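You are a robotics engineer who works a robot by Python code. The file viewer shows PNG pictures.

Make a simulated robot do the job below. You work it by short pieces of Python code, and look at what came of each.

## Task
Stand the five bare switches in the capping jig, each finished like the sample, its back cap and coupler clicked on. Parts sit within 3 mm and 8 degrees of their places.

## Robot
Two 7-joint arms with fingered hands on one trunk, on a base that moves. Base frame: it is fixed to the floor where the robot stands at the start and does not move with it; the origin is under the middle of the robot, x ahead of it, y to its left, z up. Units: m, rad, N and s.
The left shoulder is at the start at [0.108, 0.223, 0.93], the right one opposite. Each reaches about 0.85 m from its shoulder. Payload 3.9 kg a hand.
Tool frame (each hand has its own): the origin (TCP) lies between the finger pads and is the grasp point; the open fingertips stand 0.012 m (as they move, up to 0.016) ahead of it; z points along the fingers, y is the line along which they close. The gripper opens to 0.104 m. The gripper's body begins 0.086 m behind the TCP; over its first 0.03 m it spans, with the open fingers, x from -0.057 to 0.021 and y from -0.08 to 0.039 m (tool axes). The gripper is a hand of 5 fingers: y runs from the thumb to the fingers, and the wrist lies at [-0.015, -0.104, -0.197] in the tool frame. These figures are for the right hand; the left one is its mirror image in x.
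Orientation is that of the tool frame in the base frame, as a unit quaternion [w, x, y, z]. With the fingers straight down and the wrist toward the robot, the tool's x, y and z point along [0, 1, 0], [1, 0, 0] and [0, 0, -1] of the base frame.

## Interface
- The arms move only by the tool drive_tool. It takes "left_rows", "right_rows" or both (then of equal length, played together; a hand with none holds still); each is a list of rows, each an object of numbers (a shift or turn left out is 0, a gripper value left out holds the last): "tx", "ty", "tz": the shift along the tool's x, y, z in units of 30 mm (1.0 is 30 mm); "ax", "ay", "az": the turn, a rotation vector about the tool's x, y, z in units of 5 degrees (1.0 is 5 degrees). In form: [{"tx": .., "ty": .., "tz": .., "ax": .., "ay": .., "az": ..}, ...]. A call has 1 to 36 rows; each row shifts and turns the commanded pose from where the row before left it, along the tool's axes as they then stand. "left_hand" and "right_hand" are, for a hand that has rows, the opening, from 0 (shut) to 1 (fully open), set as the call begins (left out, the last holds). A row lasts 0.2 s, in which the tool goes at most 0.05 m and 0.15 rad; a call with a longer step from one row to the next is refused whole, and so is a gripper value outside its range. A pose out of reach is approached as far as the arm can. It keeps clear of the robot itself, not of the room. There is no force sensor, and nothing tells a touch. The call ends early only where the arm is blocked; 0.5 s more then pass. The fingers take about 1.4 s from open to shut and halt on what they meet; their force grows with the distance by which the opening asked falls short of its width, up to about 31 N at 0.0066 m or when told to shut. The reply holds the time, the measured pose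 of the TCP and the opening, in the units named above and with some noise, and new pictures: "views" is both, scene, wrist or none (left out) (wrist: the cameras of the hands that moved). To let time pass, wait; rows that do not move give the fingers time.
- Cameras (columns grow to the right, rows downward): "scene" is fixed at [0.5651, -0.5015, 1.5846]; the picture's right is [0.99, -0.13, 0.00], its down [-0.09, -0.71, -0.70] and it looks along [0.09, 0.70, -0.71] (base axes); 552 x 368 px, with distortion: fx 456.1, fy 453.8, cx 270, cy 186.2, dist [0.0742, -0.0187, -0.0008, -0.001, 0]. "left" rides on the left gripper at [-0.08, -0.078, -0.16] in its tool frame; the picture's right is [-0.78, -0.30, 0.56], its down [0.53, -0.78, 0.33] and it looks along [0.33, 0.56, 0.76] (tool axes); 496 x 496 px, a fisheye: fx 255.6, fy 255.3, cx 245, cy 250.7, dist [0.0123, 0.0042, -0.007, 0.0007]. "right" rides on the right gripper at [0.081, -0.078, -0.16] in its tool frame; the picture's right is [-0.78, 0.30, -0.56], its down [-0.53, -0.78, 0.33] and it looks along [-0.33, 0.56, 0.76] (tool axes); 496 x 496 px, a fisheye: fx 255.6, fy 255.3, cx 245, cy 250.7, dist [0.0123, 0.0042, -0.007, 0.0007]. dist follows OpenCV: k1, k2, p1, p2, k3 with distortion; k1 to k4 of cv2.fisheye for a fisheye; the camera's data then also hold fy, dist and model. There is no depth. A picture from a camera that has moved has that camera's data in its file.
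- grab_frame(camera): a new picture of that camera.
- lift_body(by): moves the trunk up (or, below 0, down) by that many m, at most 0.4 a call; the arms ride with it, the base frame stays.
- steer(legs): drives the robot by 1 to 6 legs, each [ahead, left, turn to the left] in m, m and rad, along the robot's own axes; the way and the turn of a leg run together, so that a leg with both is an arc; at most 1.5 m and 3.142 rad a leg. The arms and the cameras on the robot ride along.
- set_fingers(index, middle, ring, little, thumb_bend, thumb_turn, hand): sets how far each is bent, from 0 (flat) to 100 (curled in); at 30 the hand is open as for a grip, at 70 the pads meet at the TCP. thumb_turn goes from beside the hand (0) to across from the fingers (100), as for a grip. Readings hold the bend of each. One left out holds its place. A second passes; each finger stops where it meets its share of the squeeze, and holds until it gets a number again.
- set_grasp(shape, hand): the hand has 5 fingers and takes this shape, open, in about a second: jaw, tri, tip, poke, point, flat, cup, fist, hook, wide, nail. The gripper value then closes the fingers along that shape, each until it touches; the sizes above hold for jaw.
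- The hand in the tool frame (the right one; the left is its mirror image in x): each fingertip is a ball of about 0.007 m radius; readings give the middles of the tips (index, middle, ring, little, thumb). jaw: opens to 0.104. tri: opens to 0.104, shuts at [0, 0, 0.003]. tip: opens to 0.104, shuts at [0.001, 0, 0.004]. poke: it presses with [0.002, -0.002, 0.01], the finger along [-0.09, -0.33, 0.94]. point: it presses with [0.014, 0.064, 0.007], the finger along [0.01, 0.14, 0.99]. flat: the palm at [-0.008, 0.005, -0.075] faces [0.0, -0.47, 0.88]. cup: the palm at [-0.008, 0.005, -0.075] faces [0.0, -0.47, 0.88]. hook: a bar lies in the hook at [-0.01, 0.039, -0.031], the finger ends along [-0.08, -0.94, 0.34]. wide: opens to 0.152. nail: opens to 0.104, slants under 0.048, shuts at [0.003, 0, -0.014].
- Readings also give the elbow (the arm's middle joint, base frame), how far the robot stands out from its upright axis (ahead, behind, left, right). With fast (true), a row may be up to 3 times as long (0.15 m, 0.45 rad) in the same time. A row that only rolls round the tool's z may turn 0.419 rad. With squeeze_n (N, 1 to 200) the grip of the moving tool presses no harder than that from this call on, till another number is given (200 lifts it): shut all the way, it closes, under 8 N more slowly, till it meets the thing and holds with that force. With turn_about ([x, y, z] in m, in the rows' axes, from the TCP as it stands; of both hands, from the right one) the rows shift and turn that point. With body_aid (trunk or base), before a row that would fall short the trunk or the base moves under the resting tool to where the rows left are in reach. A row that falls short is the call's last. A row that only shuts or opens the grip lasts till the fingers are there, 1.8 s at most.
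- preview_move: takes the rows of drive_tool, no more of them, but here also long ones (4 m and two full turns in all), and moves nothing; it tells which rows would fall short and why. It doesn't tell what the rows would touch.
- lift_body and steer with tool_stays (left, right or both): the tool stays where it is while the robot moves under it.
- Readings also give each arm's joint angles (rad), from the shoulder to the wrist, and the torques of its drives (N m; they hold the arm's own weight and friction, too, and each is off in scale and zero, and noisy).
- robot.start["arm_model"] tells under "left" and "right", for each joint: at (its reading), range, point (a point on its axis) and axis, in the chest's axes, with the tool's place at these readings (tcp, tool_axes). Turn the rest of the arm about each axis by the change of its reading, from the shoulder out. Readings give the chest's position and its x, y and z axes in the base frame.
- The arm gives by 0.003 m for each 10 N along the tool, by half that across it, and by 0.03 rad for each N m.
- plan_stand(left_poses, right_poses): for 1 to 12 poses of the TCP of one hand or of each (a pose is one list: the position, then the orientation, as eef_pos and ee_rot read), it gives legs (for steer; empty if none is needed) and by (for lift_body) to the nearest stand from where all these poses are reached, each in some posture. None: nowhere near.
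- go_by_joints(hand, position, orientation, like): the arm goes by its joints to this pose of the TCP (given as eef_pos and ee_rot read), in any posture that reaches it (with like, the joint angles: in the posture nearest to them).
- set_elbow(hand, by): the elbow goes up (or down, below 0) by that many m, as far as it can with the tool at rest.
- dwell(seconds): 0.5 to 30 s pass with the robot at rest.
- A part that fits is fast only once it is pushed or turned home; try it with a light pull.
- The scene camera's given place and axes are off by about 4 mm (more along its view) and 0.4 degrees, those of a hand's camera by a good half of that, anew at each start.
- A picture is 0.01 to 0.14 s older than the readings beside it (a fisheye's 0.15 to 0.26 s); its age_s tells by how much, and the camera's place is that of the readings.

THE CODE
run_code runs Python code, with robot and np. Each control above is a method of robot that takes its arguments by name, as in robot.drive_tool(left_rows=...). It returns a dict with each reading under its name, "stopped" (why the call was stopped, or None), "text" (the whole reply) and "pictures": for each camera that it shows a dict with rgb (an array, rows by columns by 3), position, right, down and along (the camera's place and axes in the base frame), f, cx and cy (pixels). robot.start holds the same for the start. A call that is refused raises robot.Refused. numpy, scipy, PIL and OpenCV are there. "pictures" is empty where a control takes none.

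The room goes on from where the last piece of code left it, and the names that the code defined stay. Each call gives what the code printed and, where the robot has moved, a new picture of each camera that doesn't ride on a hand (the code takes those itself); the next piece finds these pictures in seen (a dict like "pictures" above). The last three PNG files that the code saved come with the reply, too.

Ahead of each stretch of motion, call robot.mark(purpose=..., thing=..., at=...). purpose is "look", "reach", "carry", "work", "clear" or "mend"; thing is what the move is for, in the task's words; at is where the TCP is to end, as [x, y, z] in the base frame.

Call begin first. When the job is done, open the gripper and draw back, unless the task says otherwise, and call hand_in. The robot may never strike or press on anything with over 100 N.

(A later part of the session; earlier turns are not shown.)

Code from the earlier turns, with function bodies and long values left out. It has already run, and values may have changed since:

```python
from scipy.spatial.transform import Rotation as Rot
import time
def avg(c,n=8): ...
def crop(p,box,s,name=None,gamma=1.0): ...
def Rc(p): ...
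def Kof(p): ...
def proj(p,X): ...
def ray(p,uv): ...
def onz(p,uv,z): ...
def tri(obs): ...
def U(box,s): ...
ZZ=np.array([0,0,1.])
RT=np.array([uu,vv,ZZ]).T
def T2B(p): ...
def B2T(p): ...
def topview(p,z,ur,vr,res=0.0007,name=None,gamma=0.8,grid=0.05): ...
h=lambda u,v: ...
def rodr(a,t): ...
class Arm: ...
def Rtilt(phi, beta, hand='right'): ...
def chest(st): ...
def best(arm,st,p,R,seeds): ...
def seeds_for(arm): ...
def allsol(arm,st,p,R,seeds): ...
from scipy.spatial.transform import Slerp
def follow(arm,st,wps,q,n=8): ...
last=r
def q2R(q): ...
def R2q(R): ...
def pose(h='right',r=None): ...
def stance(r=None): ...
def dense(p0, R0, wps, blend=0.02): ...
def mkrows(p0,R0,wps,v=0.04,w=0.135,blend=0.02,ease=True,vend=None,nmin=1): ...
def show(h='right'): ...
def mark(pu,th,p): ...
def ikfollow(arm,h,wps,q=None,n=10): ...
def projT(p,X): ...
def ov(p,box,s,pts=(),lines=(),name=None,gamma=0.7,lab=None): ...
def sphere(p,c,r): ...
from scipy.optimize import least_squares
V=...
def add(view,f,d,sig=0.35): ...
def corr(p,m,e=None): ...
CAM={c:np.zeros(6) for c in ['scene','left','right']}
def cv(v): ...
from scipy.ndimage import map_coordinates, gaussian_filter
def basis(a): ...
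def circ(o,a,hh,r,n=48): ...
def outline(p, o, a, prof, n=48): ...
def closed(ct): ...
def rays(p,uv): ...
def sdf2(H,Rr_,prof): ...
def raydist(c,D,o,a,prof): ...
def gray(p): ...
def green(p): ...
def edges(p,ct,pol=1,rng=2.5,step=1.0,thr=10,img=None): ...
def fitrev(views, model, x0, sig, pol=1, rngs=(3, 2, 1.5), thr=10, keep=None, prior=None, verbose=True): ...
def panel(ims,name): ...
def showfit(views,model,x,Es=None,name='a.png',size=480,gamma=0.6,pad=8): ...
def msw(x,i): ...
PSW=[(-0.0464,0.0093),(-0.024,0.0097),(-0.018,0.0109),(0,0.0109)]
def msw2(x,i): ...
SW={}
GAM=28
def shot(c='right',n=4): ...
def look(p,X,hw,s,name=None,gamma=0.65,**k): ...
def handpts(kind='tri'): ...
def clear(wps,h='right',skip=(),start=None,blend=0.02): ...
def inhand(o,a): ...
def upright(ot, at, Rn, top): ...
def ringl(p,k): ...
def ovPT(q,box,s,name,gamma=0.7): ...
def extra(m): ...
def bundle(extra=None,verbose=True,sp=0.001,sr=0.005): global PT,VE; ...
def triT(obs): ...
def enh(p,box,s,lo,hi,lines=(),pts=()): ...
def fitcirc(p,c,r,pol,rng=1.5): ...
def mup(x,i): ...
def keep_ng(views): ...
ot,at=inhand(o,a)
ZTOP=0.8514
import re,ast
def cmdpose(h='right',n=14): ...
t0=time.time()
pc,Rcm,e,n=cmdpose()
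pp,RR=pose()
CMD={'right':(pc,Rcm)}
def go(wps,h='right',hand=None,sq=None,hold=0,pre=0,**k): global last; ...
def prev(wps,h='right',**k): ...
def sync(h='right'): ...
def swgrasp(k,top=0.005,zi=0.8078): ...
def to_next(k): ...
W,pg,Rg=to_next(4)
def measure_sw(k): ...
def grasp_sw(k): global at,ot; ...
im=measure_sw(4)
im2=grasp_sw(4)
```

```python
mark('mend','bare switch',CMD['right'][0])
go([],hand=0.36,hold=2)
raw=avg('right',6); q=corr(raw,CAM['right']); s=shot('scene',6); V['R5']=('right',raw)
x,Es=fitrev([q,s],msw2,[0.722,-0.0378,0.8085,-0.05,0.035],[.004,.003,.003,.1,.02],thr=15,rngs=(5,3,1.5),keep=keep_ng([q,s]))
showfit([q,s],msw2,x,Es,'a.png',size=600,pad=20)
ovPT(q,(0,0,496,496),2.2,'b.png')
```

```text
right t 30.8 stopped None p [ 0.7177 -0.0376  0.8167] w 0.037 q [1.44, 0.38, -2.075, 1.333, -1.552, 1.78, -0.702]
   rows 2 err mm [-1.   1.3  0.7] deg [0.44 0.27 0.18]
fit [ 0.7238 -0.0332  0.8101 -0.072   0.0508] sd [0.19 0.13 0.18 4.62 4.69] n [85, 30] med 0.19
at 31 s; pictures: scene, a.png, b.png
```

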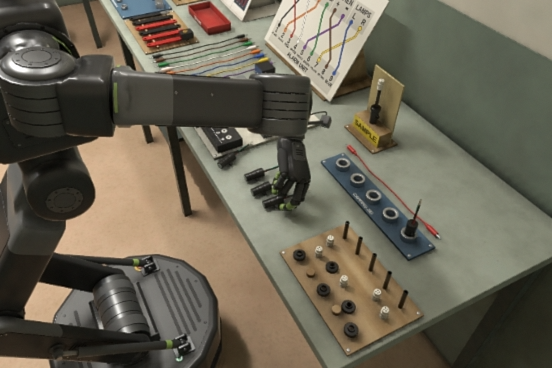

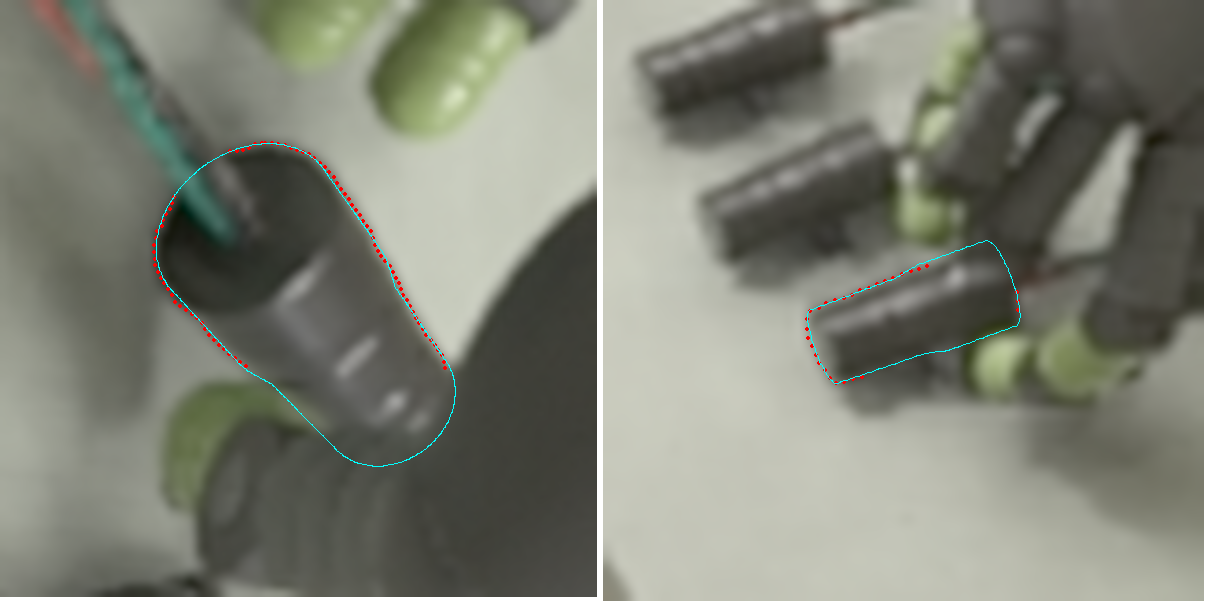

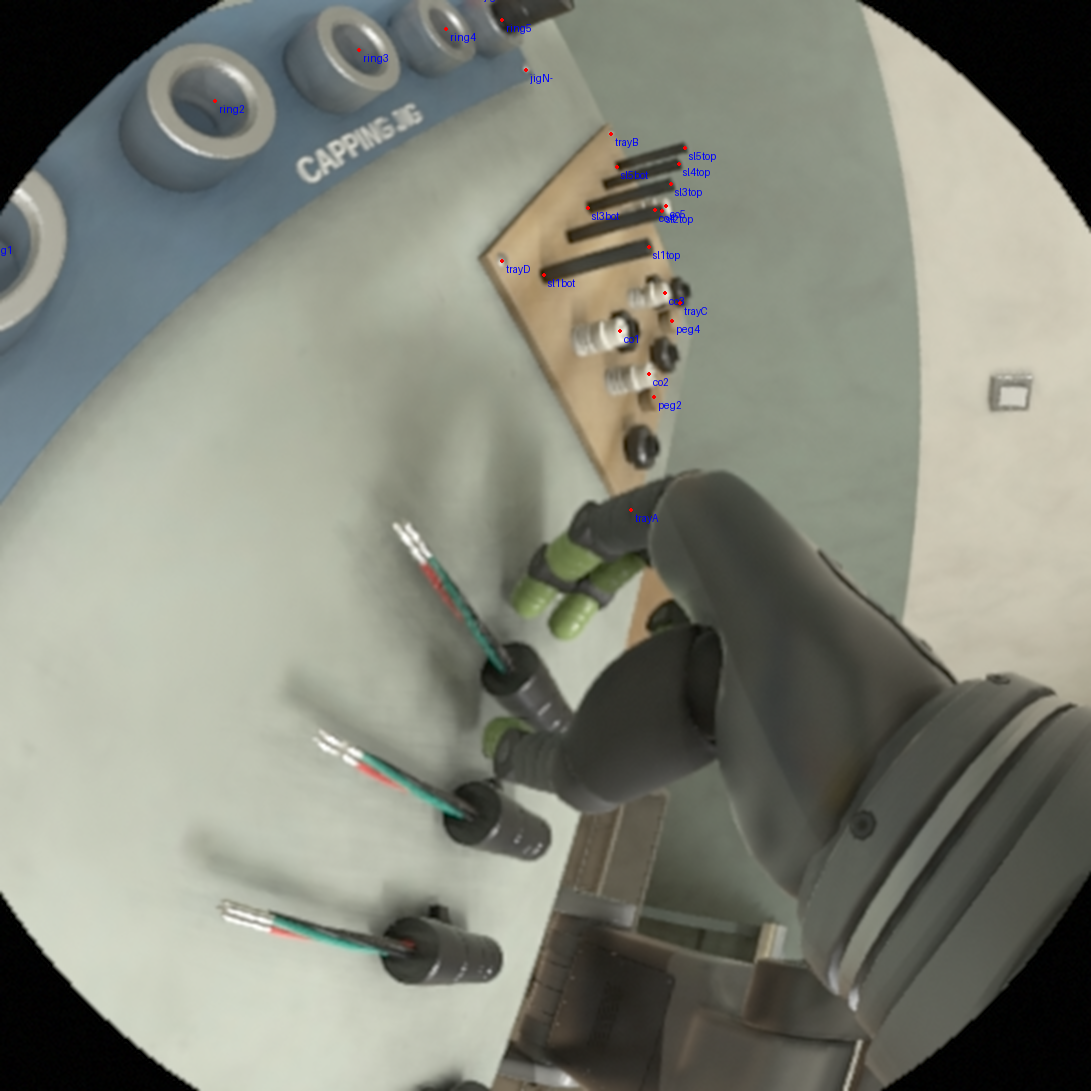

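```python
SW[4]=x.copy()
pg,Rg=swgrasp(4,top=0.0055); pp,RR=pose(); print(pg-pp)
tips=[pp+RR@np.array(t) for t in last['right_fingertips']]
im0=look(s,pp,25,10,lines=[sphere(s,tips[i],0.007) for i in (0,1,4)])
d=pg-pp; d[2]=0.0
mark('mend','bare switch',pg)
go([(CMD['right'][0]+d,CMD['right'][1])],nmin=2)
pp,RR=pose(); print('off',(pp-pg)*1000)
go([],hand=0.0,sq=18,hold=4); print(last['right_fingertips'])
o,a,_=msw2(SW[4],0); ot,at=inhand(o,a); print(ot,at)
q=shot(n=3); panel([im0,look(q,pg,60,4.5,lines=[closed(outline(q,o,a,PSW))])],'a.png')
```

```text
[-0.0055  0.0045 -0.0002]
right t 31.7 stopped None p [ 0.7127 -0.0336  0.8181] w 0.0371 q [1.438, 0.379, -2.073, 1.353, -1.548, 1.782, -0.679]
   rows 2 err mm [-0.5  0.7  2.1] deg [0.43 0.38 0.07]
off [ 0.5035 -0.5714  1.6488]
right t 33.6 stopped None p [ 0.7123 -0.0333  0.8186] w 0.0152 q [1.44, 0.379, -2.073, 1.354, -1.546, 1.782, -0.679]
   rows 4 err mm [-0.9  1.1  2.6] deg [0.41 0.27 0.07]
[[0.0087, 0.0138, 0.0037], [-0.0097, 0.0125, 0.0031], [-0.0257, -0.0076, -0.0598], [-0.0361, -0.008, -0.0672], [-0.0006, -0.017, 0.0021]]
[ 0.0141 -0.0005  0.0021] [ 0.8548  0.0297 -0.518 ]
at 34 s; pictures: scene, a.png
```

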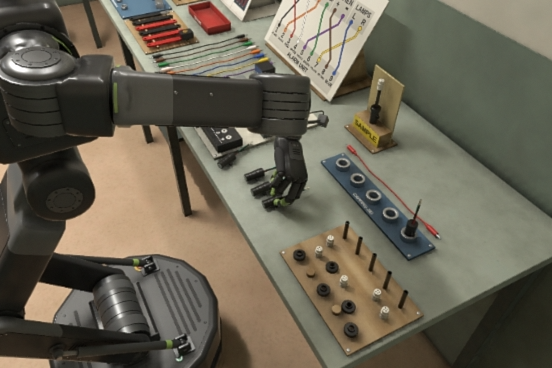

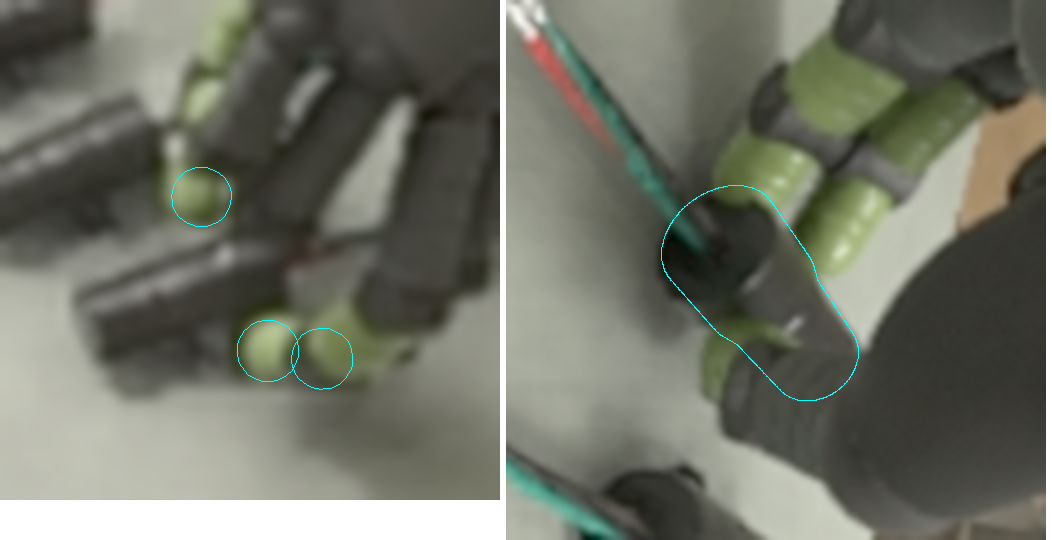

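```python
pp,RR=CMD['right']
mark('carry','bare switch',np.r_[PT['ring4'][:2],0.843])
go([(pp+[0,0,0.02],RR)],v=0.012); print(last['right_fingertips'])
q=shot(n=5); s=shot('scene',5); pp,RR=pose()
def mtool(x,i): return pp+RR@x[:3],RR@np.array([np.sin(x[3]),x[4],-np.cos(x[3])]),PSW
x,Es=fitrev([q,s],mtool,[0.0134,-0.001,0.002,np.radians(57),0.0],[.002,.0015,.002,.08,.04],thr=10,rngs=(3,2,1.5),keep=keep_ng([q,s]))
print(np.degrees(x[3])); showfit([q,s],mtool,x,Es,'a.png',size=600,pad=20)
```

```text
right t 34.5 stopped None p [ 0.7135 -0.0337  0.8376] w 0.015 q [1.478, 0.391, -2.077, 1.388, -1.522, 1.798, -0.672]
   rows 2 err mm [0.3 0.7 1.6] deg [0.44 0.27 0.18]
[[0.0087, 0.0138, 0.0037], [-0.01, 0.012, 0.0038], [-0.0246, -0.006, -0.0653], [-0.037, -0.0056, -0.0698], [-0.0006, -0.017, 0.0021]]
fit [ 0.0146 -0.0021  0.0011  1.0174 -0.0183] sd [0.15 0.18 0.36 5.39 5.23] n [55, 24] med 0.14
58.29105341099405
at 34 s; pictures: scene, a.png
```

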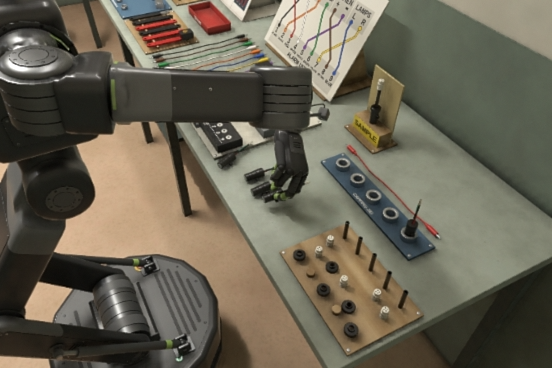

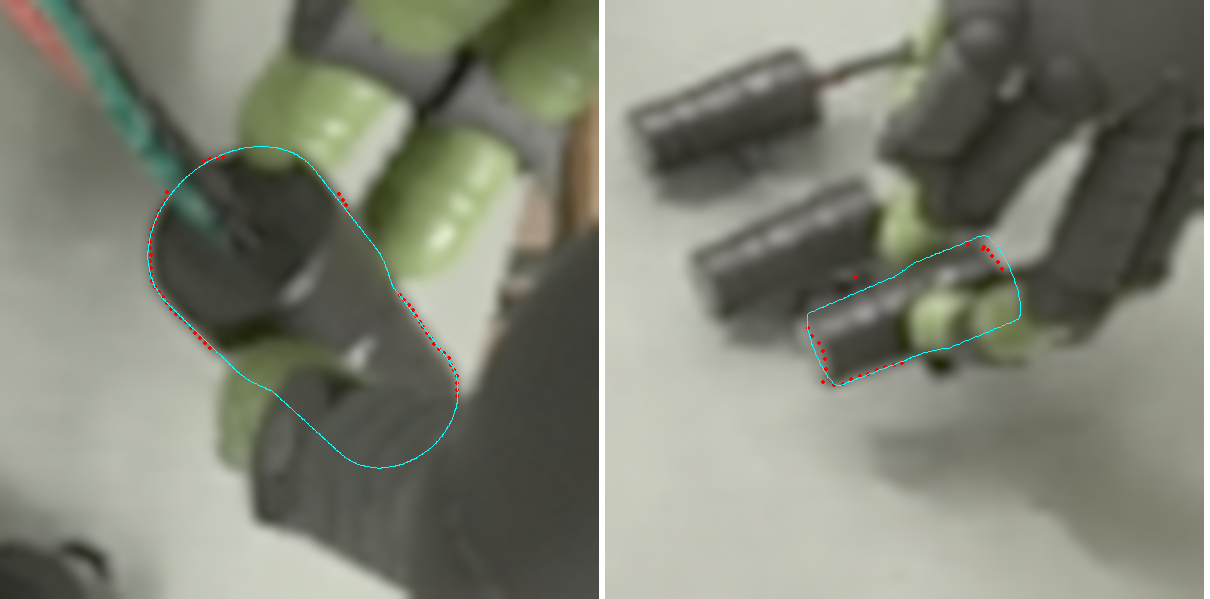

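```python
def carry_sw(ring,PHI,lift=0.04):
    pp,RR=CMD['right']
    p1,R1=upright(ot,at,Rtilt(PHI,58),np.r_[PT['ring%d'%ring][:2],0.821+0.0464+0.010])
    mid=(pp+p1)/2; mid[2]=0.925
    W=[(pp+[0,0,lift],RR),(mid,Slerp([0,1],Rot.from_matrix([RR,R1]))(0.55).as_matrix()),(p1+[-0.005,0,0.03],R1),(p1,R1)]
    print(clear(W+[(p1-[0,0,0.026],R1)]))
    assert prev(W+[(p1-[0,0,0.03],R1)])
    mark('carry','bare switch',p1-[0,0,0.026]); go(W,v=0.035,w=0.12,vend=0.012); print(last['right_fingertips'])
def pnp(raw,cam,rings,sp=0.0008,sr=0.003,pts=(),verbose=True):
    e=np.zeros(6); sg=np.array([sp]*3+[sr]*3)
    for rg in (3,1.5):
        q=corr(raw,CAM[cam],e); Es=[]
        for k in rings:
            c=PT['ring%d'%k]; ct=projT(q,circ(c,ZZ,0,0.0171))[:-1]
            if ct.min()<-30 or ct.max()>530: continue
            E,g=edges(q,ct,-1,rg,thr=14)
            if len(E):
                cc=projT(q,c)[0]; I=E+(cc-E)/np.linalg.norm(cc-E,axis=1)[:,None]*2; ok=(map_coordinates(gray(q),[I[:,1],I[:,0]],order=1)>105)&(np.linalg.norm(E-[raw['cx'],raw['cy']],axis=1)<284)&(E.min(1)>2)&(E.max(1)<493)
                if ok.sum()>5: Es.append((c,E[ok]))
        def res(y):
            q=corr(raw,CAM[cam],y*sg); out=[y]
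            for c,E in Es:
                o,D=rays(q,E); t=(c[2]-o[2])/D[:,2]; X=o+D*t[:,None]; out.append((np.hypot(*(X[:,:2]-c[:2]).T)-0.0171)/t*255/0.8)
            for X,uv in pts: out.append((projT(q,X)[0]-uv)/0.3)
            return np.concatenate(out)
        s=least_squares(res,e/sg,loss='soft_l1'); e=s.x*sg
    if verbose: print('pnp',(e*1000).round(1),[len(E) for c,E in Es],'med',np.median(np.abs(s.fun[6:])).round(2) if len(s.fun)>6 else None)
    return corr(raw,CAM[cam],e)
def check_sw(ring):
    global ot,at,q,s
    raw=avg('right',6); q=pnp(raw,'right',[k for k in range(1,6) if k<ring]); s=shot('scene',8); pp,RR=pose()
    x,Es=fitrev([q,s],mup,[*(pp+RR@ot),*((RR@at)[:2])],[.0015,.0015,.0015,.05,.05],thr=9,rngs=(2.5,1.5,1.2),keep=keep_ng([q,s]))
    a=np.array([x[3],x[4],1]); print('foot-ring mm',(x[:3]-0.0464*a-PT['ring%d'%ring])*1000); ot,at=inhand(x[:3],a); print(ot,at)
    ims=[]
    for v_,E,hw in ((q,Es[0],60),(s,Es[1],32)):
        ims.append(look(v_,x[:3]+[0,0,0.005],hw,330/hw,gamma=0.5,pts=E,lines=[closed(outline(v_,*mup(x,0))),projT(v_,[x[:3],x[:3]+a*0.07])]+ringl(v_,ring)))
    panel(ims,'a.png')
ot=x[:3].copy(); at=np.array([np.sin(x[3]-0.02),x[4],-np.cos(x[3]-0.02)])
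carry_sw(4,-38); check_sw(4)
```

```text
{'table': 9, 'ring3': 14, 'ring4': 15, 'sl1': 29, 'ring5': 36}
15 ['every row is in reach']
right t 38.6 stopped None p [ 0.9022 -0.1905  0.8651] w 0.0137 q [1.433, 0.372, -2.265, 1.134, -2.22, 1.632, 0.538]
   rows 18 err mm [ 1.6 -0.1 -0.5] deg [ 0.24 -0.05 -0.12]
[[0.0087, 0.0138, 0.0037], [-0.0079, 0.0115, 0.0039], [-0.0248, -0.0039, -0.066], [-0.037, -0.0056, -0.0698], [-0.001, -0.0178, 0.0033]]
pnp [-1.   2.2  2.3 -4.6 -1.4  1.8] [142, 117] med 0.18
fit [ 0.9116 -0.1951  0.8743 -0.0291 -0.0213] sd [0.12 0.23 0.25 4.1  7.52] n [53, 22] med 0.16
foot-ring mm [4.3027 0.1312 6.8654]
[ 0.0132 -0.0023  0.0037] [ 0.8365  0.0193 -0.5476]
at 39 s; pictures: scene, a.png
```

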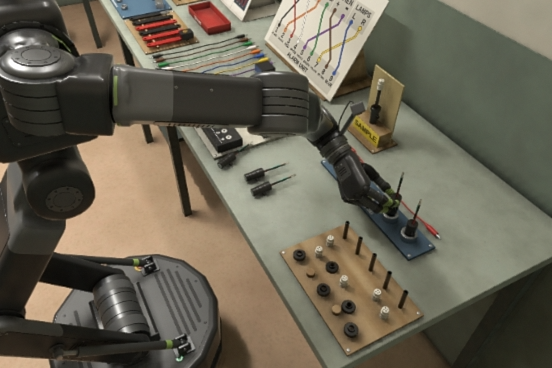

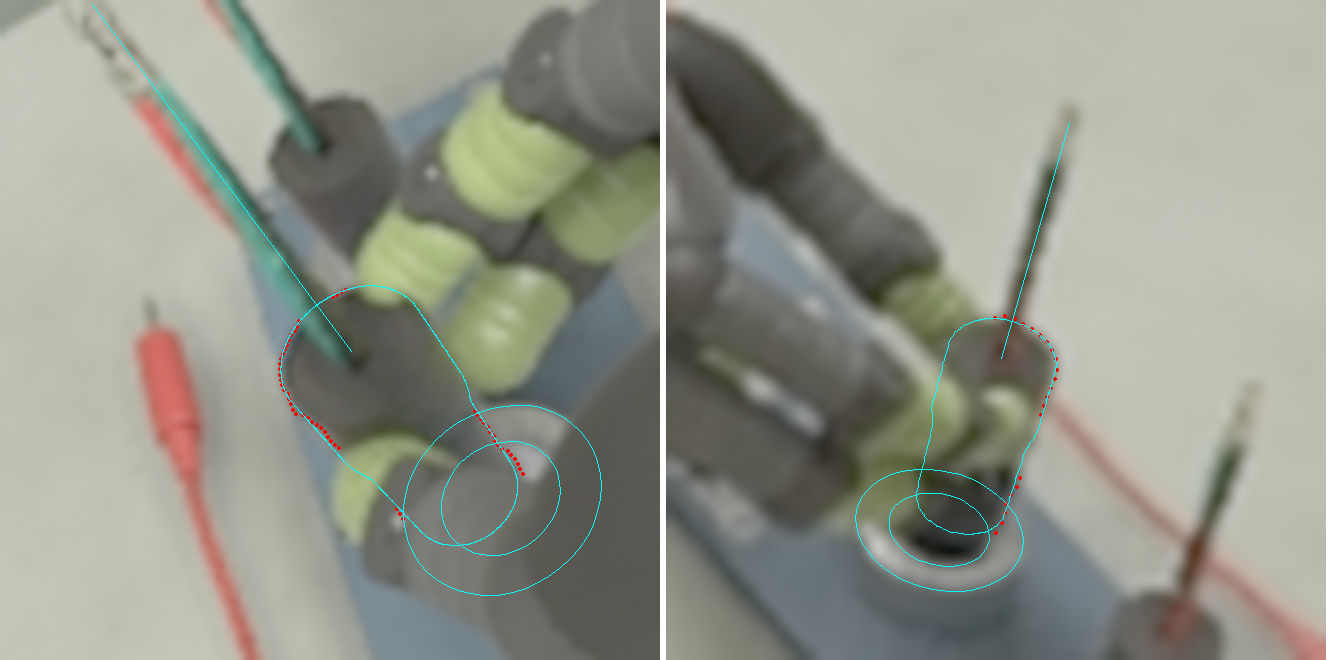

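```python
def lower_sw(ring,ztcp=0.8425):
    global q,s
    pp,RR=pose(); pc,Rc_=CMD['right']
    p2,R2=upright(ot,at,RR,np.r_[PT['ring%d'%ring][:2],ZTOP+0.0205])
    Rn=R2@RR.T@Rc_; pn=p2+(pc-pp)*[1,1,0]; pn[2]=min(pn[2],pc[2]); p3=np.r_[pn[:2],ztcp]
    print(pn-pc)
    mark('carry','bare switch',p3)
    go([(pn,Rn),(p3,Rn)],v=0.007,blend=0.002,w=0.04); print(last['right_fingertips'],last['right_joint torques'])
    q=shot(n=3); s=shot('scene',4); c=np.r_[PT['ring%d'%ring][:2],ZTOP]
    panel([look(q,c,55,5,lines=[closed(outline(q,c,ZZ,PSW))]),look(s,c,33,8,lines=[closed(outline(s,c,ZZ,PSW))])],'a.png')
lower_sw(4)
```

```text
[-0.0032  0.0007 -0.0027]
right t 39.9 stopped None p [ 0.8978 -0.1885  0.8453] w 0.0137 q [1.367, 0.351, -2.238, 1.068, -2.253, 1.639, 0.506]
   rows 5 err mm [0.5 1.3 2.8] deg [ 0.18 -0.01 -0.15]
[[0.0087, 0.0138, 0.0037], [-0.0082, 0.0106, 0.0034], [-0.0248, -0.0039, -0.066], [-0.037, -0.0056, -0.0698], [0.0001, -0.0174, 0.003]] [15.96, -0.24, 3.22, -0.65, 0.14, 0.39, -0.23]
at 40 s; pictures: scene, a.png
```

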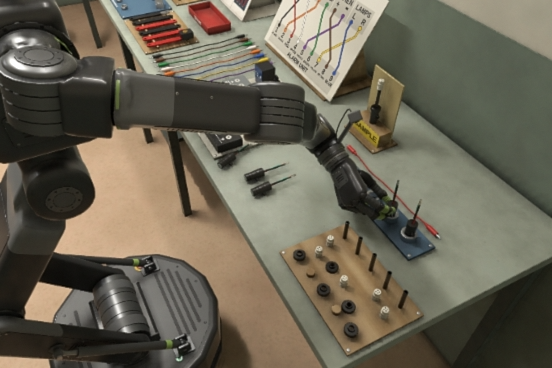

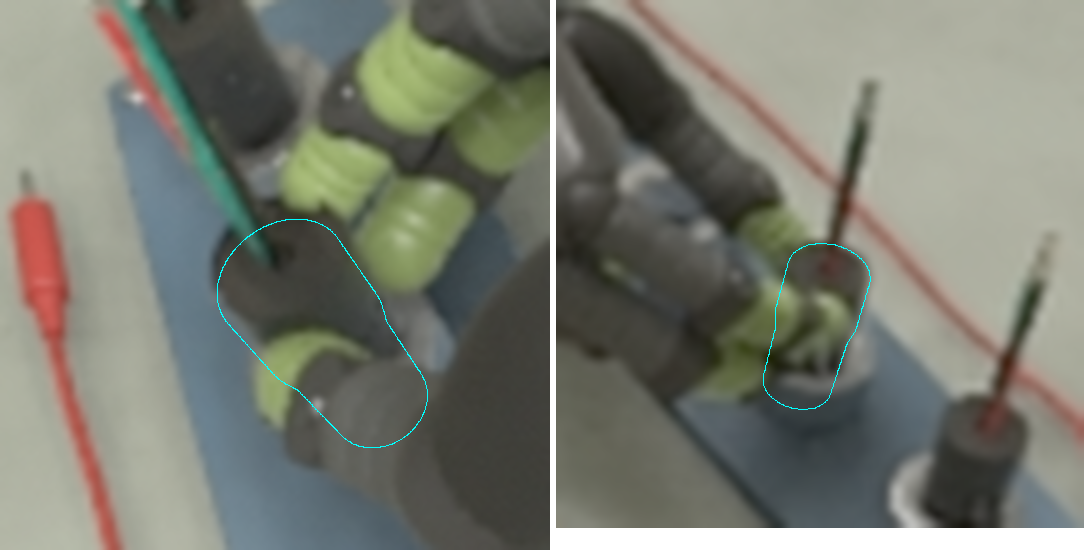

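```python
def measure_sw(k,z=None):
    q=shot(n=4); s=shot('scene',4)
    vs=[q,s,cv('S')]
    x,Es=fitrev(vs,msw2,np.r_[SW[k][:2],0.8098,SW[k][3],0.04],[.002,.003,.002,.1,.01],thr=15,keep=keep_ng(vs)); print('was',SW[k]); SW[k]=x
    return showfit(vs[:2],msw2,x,Es,None,size=420,pad=20)
def release_next(ring,k):
    W,pg,Rg=to_next(k); print(clear(W)); assert prev(W)
    mark('clear','bare switch',W[0][0]); go([],hand=0.40,hold=2)
    mark('reach','bare switch',pg); go(W,vend=0.015,blend=0.015)
    ims=measure_sw(k); s=shot('scene',4); c=np.r_[PT['ring%d'%ring][:2],ZTOP]
    panel(ims+[look(s,c,35,6,lines=[closed(outline(s,c,ZZ,PSW))])],'a.png')
release_next(4,3)
```

```text
{'table': 15, 'ring3': 17, 'ring4': 20, 'sl1': 25, 'ring5': 41}
15 ['every row is in reach']
right t 41.8 stopped None p [ 0.8971 -0.1893  0.8428] w 0.0411 q [1.365, 0.349, -2.238, 1.068, -2.251, 1.637, 0.504]
   rows 2 err mm [-0.2  0.5  0.3] deg [ 0.2   0.15 -0.05]
right t 45.4 stopped None p [0.7073 0.0177 0.8479] w 0.0413 q [1.51, 0.267, -2.093, 1.393, -1.456, 1.805, -0.62]
   rows 16 err mm [0.6 0.3 1.4] deg [ 0.19  0.35 -0.15]
fit [0.7205 0.0184 0.8087 0.0138 0.0534] sd [0.17 0.11 0.18 2.72 3.35] n [129, 26, 47] med 0.17
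was [0.7178 0.0183 0.8101 0.0203 0.0265]
at 45 s; pictures: scene, a.png
```

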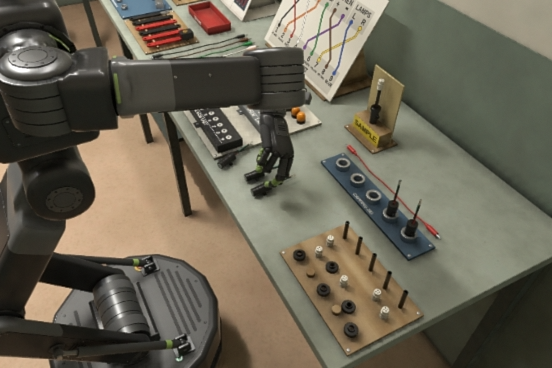

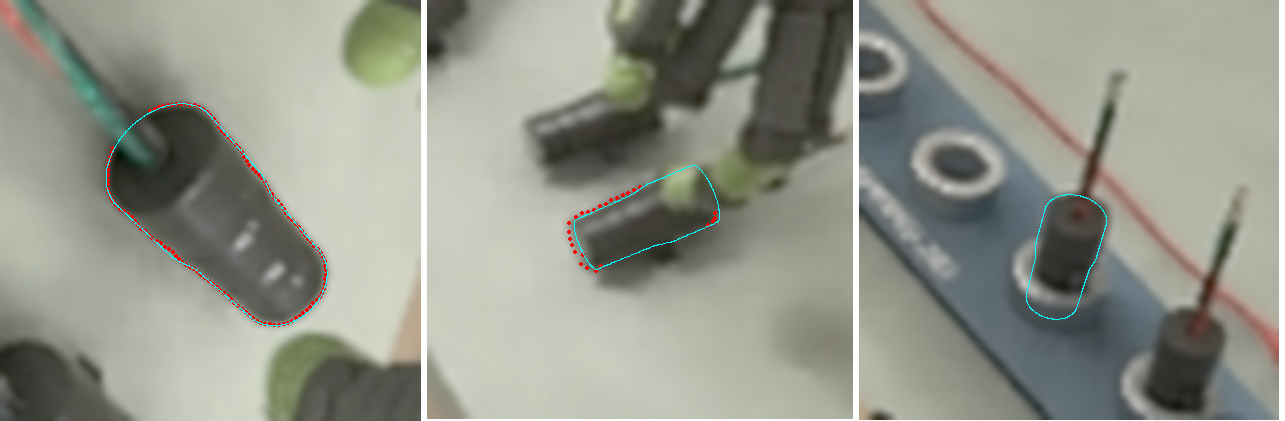

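```python
def grasp_sw(k,top=0.007,zi=0.8075,dy=0.0):
    global ot,at,pp,RR
    pg,Rg=swgrasp(k,top,zi); pg=pg+Rg[:,1]*dy; pp,RR=pose(); e=pp-CMD['right'][0]
    mark('reach','bare switch',pg)
    go([(pg-e*[0.7,0.7,0.6],Rg)],v=0.012,vend=0.006)
    pp,RR=pose(); print('off',(pp-pg)*1000)
    go([],hand=0.0,sq=18,hold=4); print(last['right_fingertips'])
    o,a,_=msw2(SW[k],0); ot,at=inhand(o,a); print(ot,at)
    q=shot(n=4); s=shot('scene',4); pp,RR=pose()
    x,Es=fitrev([q,s],mtool,[*ot,np.radians(59),0.0],[.002,.0015,.001,.04,.04],thr=10,rngs=(3,2,1.5),keep=keep_ng([q,s]))
    print(np.degrees(x[3])); showfit([q,s],mtool,x,Es,'a.png',size=500,pad=20)
    ot=x[:3].copy(); at=np.array([np.sin(x[3]-0.03),x[4],-np.cos(x[3]-0.03)])
SW[3][0]=0.719
grasp_sw(3)
```

```text
right t 46.7 stopped None p [0.7061 0.0167 0.8176] w 0.0414 q [1.447, 0.241, -2.11, 1.328, -1.485, 1.768, -0.63]
   rows 5 err mm [ 0.6 -0.5  2.3] deg [ 0.16  0.21 -0.25]
off [ 0.1523 -0.7534  1.4488]
right t 49.6 stopped None p [0.706  0.0165 0.8176] w 0.0127 q [1.449, 0.243, -2.11, 1.33, -1.485, 1.766, -0.63]
   rows 4 err mm [ 0.5 -0.8  2.3] deg [ 0.16  0.21 -0.25]
[[0.009, 0.0128, 0.0038], [-0.009, 0.0102, 0.0043], [-0.0245, -0.0051, -0.065], [-0.0366, -0.0068, -0.0707], [0.0003, -0.0179, 0.0028]]
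[ 0.0157 -0.0018  0.0017] [ 0.8547 -0.0046 -0.519 ]
fit [ 0.0144 -0.0023  0.0019  1.0858  0.0449] sd [0.14 0.23 0.29 6.3  7.06] n [41, 23] med 0.19
62.21410204346067
at 50 s; pictures: scene, a.png
```

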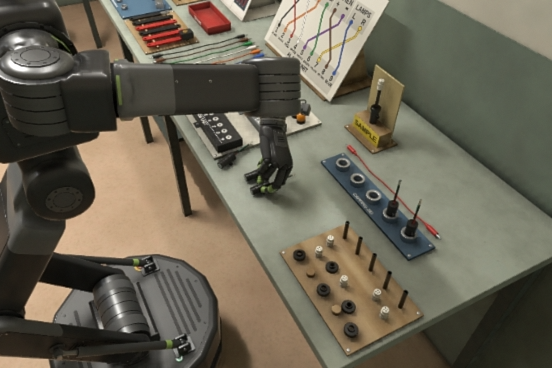

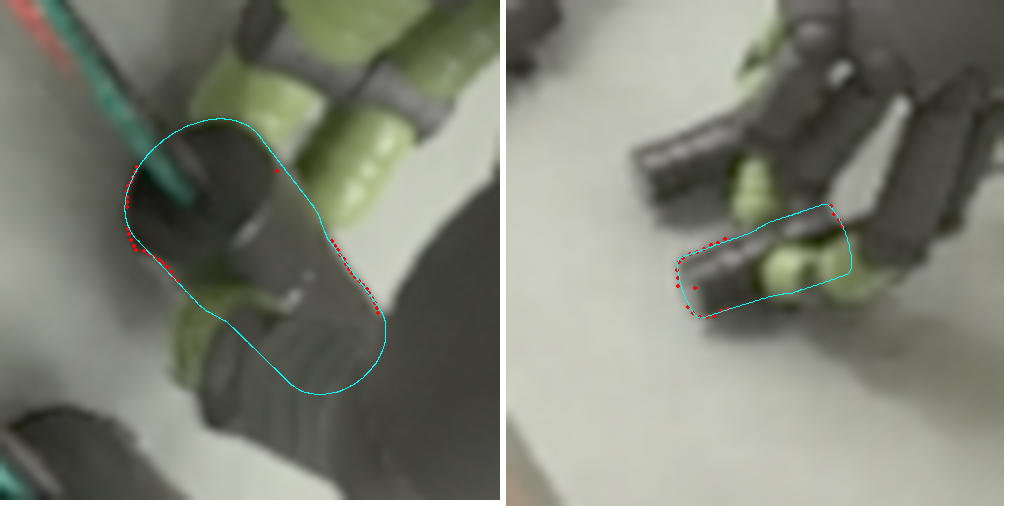

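```python
at=np.array([np.sin(np.radians(57)),0.015,-np.cos(np.radians(57))])
carry_sw(3,-35,0.055); check_sw(3)
```

```text
{'table': 10, 'ring2': 13, 'ring3': 15, 'ring4': 36, 'ring1': 47}
16 ['every row is in reach']
right t 53.6 stopped None p [ 0.9    -0.1282  0.8676] w 0.0119 q [1.452, 0.248, -2.307, 1.148, -2.154, 1.681, 0.567]
   rows 18 err mm [-0.   0.2  1.3] deg [-0.04 -0.1  -0.13]
[[0.0088, 0.0123, 0.0045], [-0.0096, 0.0117, 0.0035], [-0.0245, -0.0051, -0.065], [-0.0366, -0.0068, -0.0707], [-0.0009, -0.0185, 0.0037]]
pnp [-0.9  0.8  0.7 -5.3 -0.   3.3] [139, 127] med 0.18
fit [ 0.9091 -0.1314  0.8785  0.0109 -0.0191] sd [0.14 0.31 0.35 4.73 7.91] n [50, 22] med 0.28
foot-ring mm [-0.5205  1.2631 11.137 ]
[ 0.0142 -0.0025  0.0019] [ 0.8524  0.0203 -0.5225]
at 54 s; pictures: scene, a.png
```

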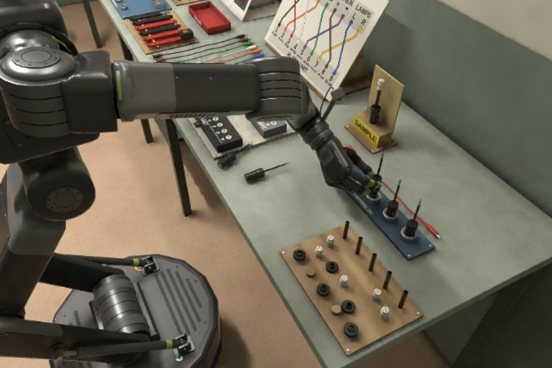

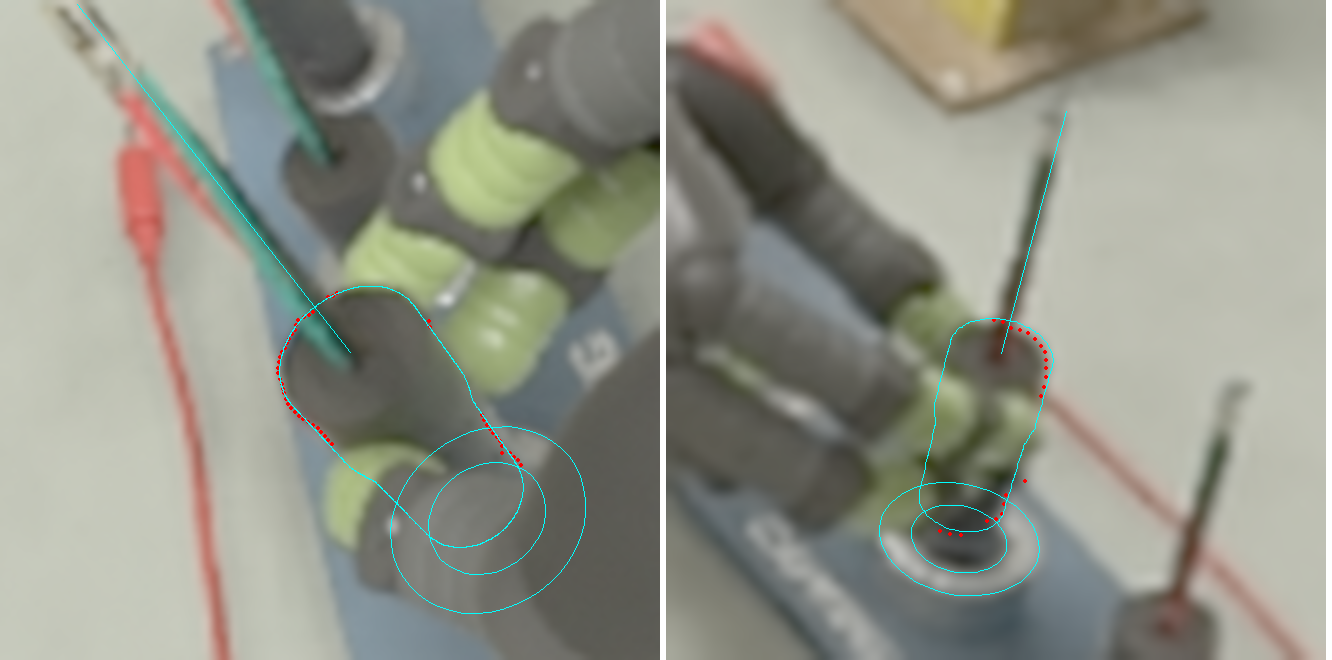

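```python
at=at*0.5+0.5*pose()[1].T@ZZ
lower_sw(3,0.8435); import shutil; shutil.copy('a.png','b.png')
if pose()[0][2]<0.8475: release_next(3,2)
```

```text
[ 0.0001 -0.0005 -0.0055]
right t 55.0 stopped None p [ 0.9007 -0.1292  0.8438] w 0.012 q [1.351, 0.237, -2.238, 1.052, -2.244, 1.684, 0.541]
   rows 5 err mm [ 0.5 -0.2  0.3] deg [ 0.04  0.24 -0.05]
[[0.0103, 0.0126, 0.0041], [-0.0086, 0.0114, 0.0041], [-0.0245, -0.0051, -0.065], [-0.0366, -0.0068, -0.0707], [-0.0004, -0.018, 0.0027]] [19.88, -0.19, 3.45, -0.72, -0.64, 0.84, -0.02]
{'table': 13, 'ring3': 16, 'ring2': 17, 'ring4': 36, 'ring1': 48}
15 ['every row is in reach']
right t 56.8 stopped None p [ 0.9011 -0.1292  0.8438] w 0.039 q [1.351, 0.236, -2.239, 1.052, -2.243, 1.682, 0.539]
   rows 2 err mm [ 0.9 -0.2  0.3] deg [ 0.04  0.24 -0.05]
right t 60.5 stopped None p [0.7141 0.067  0.8483] w 0.0391 q [1.506, 0.129, -2.091, 1.25, -1.36, 1.822, -0.583]
   rows 16 err mm [-0.6 -0.4  1.8] deg [-0.12  0.01 -0.14]
fit [ 0.7262  0.0666  0.8105 -0.0489  0.033 ] sd [0.16 0.1  0.15 2.8  3.22] n [123, 25, 46] med 0.16
was [ 0.7257  0.0676  0.812  -0.0395  0.0403]
at 60 s; pictures: scene, b.png, a.png
```

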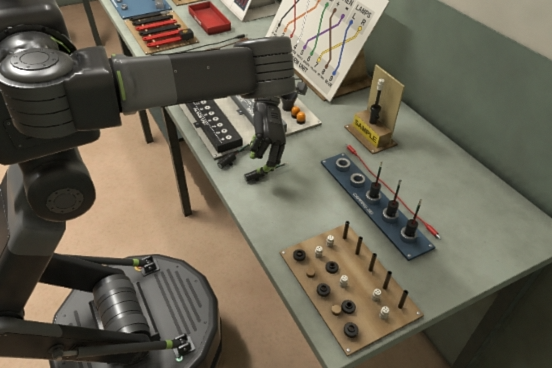

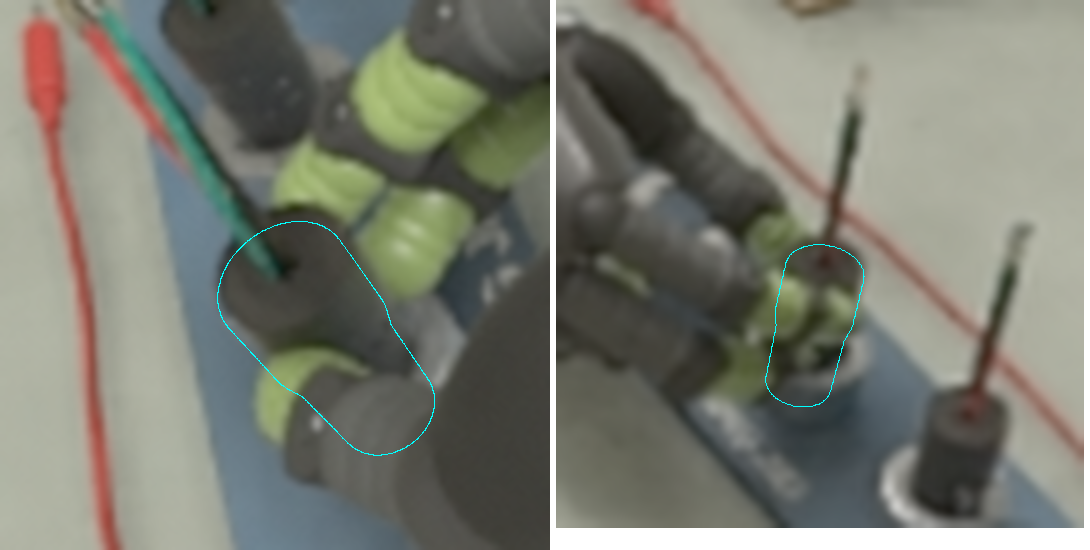

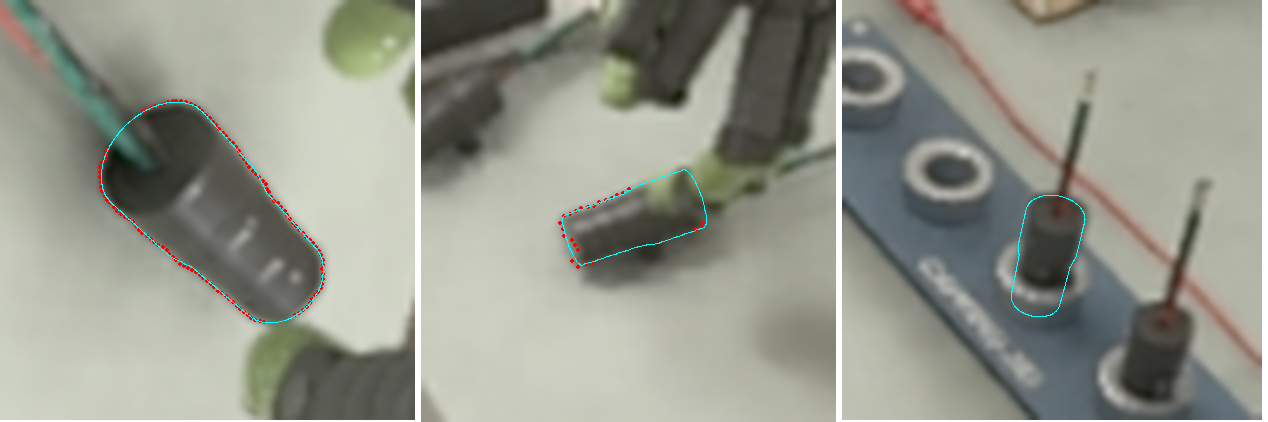

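```python
grasp_sw(2,top=0.0075)
```

```text
right t 61.8 stopped None p [0.714  0.0683 0.8171] w 0.0393 q [1.44, 0.101, -2.11, 1.173, -1.389, 1.789, -0.604]
   rows 5 err mm [0.9 1.4 2.1] deg [-0.26  0.01 -0.16]
off [1.3277 1.6818 0.9488]
right t 63.8 stopped None p [0.7129 0.0648 0.8182] w 0.0158 q [1.442, 0.101, -2.112, 1.176, -1.389, 1.789, -0.6]
   rows 4 err mm [-0.1 -2.1  3.2] deg [-0.35  0.03 -0.03]
[[0.0084, 0.0146, 0.0032], [-0.0084, 0.014, 0.003], [-0.0243, -0.0064, -0.0625], [-0.0361, -0.0068, -0.0682], [0.0001, -0.016, 0.0025]]
[ 0.0152 -0.0025  0.0006] [ 0.8669 -0.0003 -0.4985]
fit [ 0.0152 -0.0018  0.0011  1.0611  0.0447] sd [0.15 0.19 0.26 5.45 6.02] n [46, 29] med 0.17
60.797911433375134
at 64 s; pictures: scene, a.png
```

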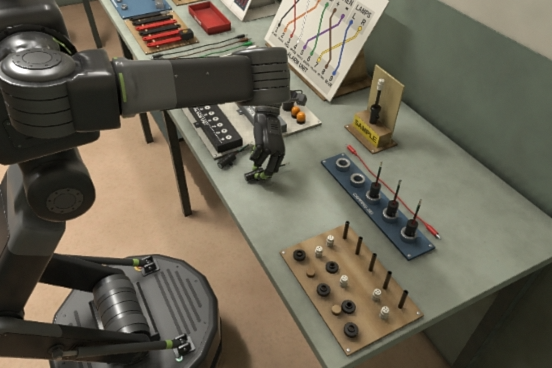

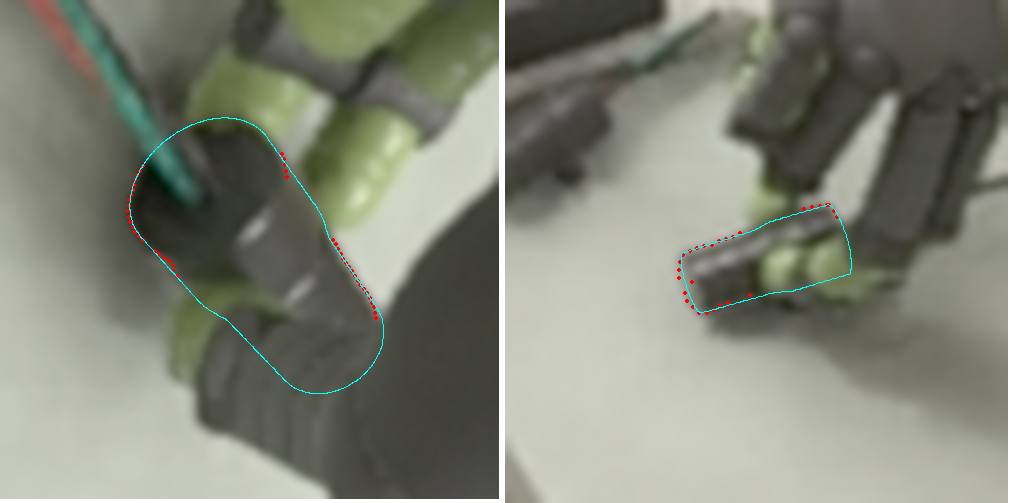

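```python
at=np.array([np.sin(np.radians(57.5)),0.02,-np.cos(np.radians(57.5))])
carry_sw(2,-32,0.055); check_sw(2)
```

```text
{'table': 8, 'ring1': 12, 'ring2': 14, 'ring3': 33, 'ring4': 83}
15 ['every row is in reach']
right t 68.0 stopped None p [ 0.9015 -0.0663  0.8649] w 0.0145 q [1.4, 0.148, -2.22, 1.101, -2.204, 1.754, 0.55]
   rows 18 err mm [ 0.6 -0.2 -0.2] deg [ 0.06  0.29 -0.08]
[[0.0084, 0.0146, 0.0032], [-0.0084, 0.014, 0.003], [-0.0254, -0.0041, -0.0661], [-0.0369, -0.0054, -0.0705], [-0.0001, -0.0165, 0.0025]]
pnp [-0.   3.7  2.2 -1.9  0.4  0. ] [127] med 0.15
fit [ 0.9087 -0.068   0.8758 -0.0102 -0.0165] sd [ 0.13  0.3   0.29  3.47 10.63] n [45, 19] med 0.15
foot-ring mm [-0.4917  2.0245  8.3942]
[ 0.013  -0.0022  0.0001] [ 0.8433  0.0293 -0.5367]
at 68 s; pictures: scene, a.png
```

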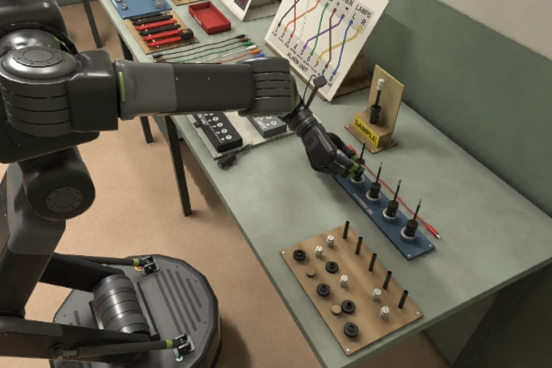

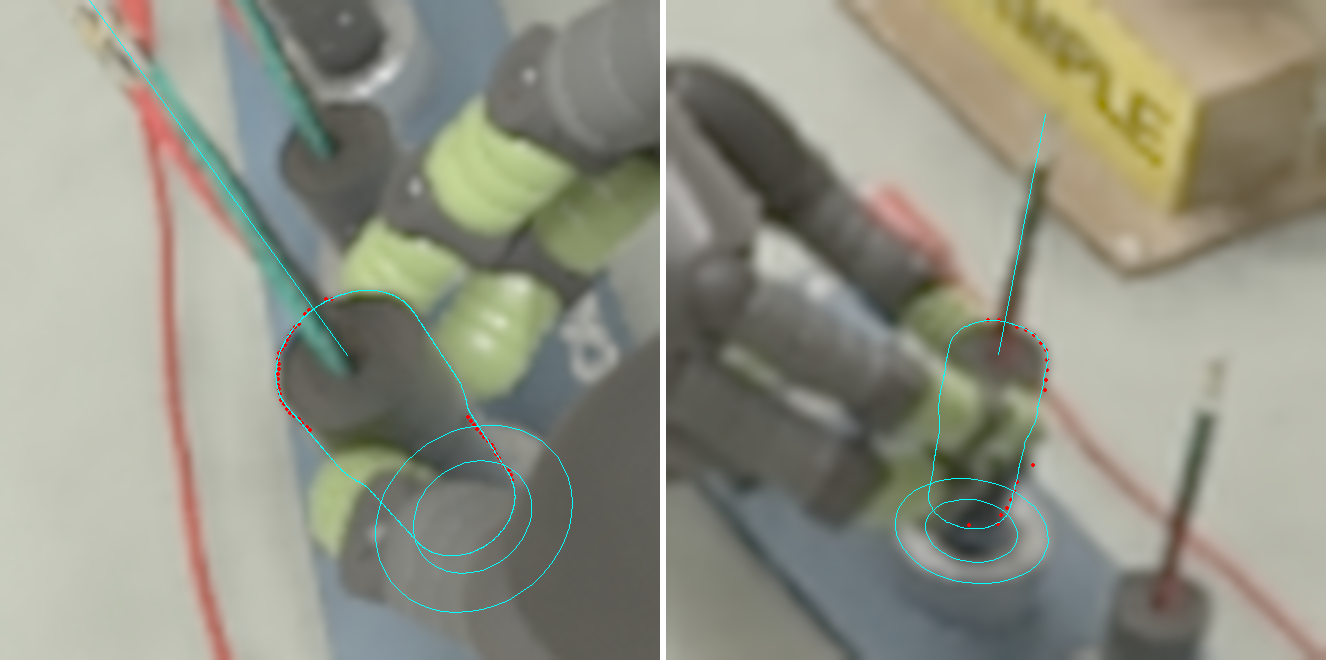

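```python
at=at*0.5+0.5*pose()[1].T@ZZ; ot=ot+pose()[1].T@np.array([0.0005,-0.0005,0])
lower_sw(2,0.8425); shutil.copy('a.png','b.png')
SW[1][4]=0.05
if pose()[0][2]<0.8465: release_next(2,1)
```

```text
[ 0.0004 -0.0009 -0.0041]
right t 69.7 stopped None p [ 0.9018 -0.0679  0.8434] w 0.0147 q [1.344, 0.119, -2.236, 1.018, -2.218, 1.721, 0.541]
   rows 5 err mm [ 0.5 -0.9  0.9] deg [ 0.27  0.11 -0.1 ]
[[0.0084, 0.0146, 0.0032], [-0.0084, 0.014, 0.003], [-0.0254, -0.0041, -0.0661], [-0.0369, -0.0054, -0.0705], [0.0005, -0.0162, 0.0025]] [16.85, -0.83, 3.46, -0.75, 0.02, 0.46, -0.2]
{'table': 13, 'ring2': 16, 'ring1': 16, 'ring3': 33, 'ring4': 83}
16 ['every row is in reach']
right t 71.4 stopped None p [ 0.9018 -0.0674  0.8421] w 0.0403 q [1.342, 0.117, -2.236, 1.018, -2.218, 1.719, 0.541]
   rows 2 err mm [ 0.4 -0.4 -0.4] deg [ 0.33  0.25 -0.1 ]
right t 75.2 stopped None p [0.6753 0.1513 0.8478] w 0.0405 q [1.339, -0.044, -1.881, 1.314, -1.693, 2.009, -0.66]
   rows 17 err mm [0.7 1.1 1.3] deg [0.03 0.15 0.18]
fit [0.6858 0.1562 0.8083 0.3609 0.0473] sd [0.19 0.23 0.26 3.35 4.35] n [99, 15, 31] med 0.2
was [0.6847 0.1547 0.8117 0.3599 0.05  ]
at 75 s; pictures: scene, b.png, a.png
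```

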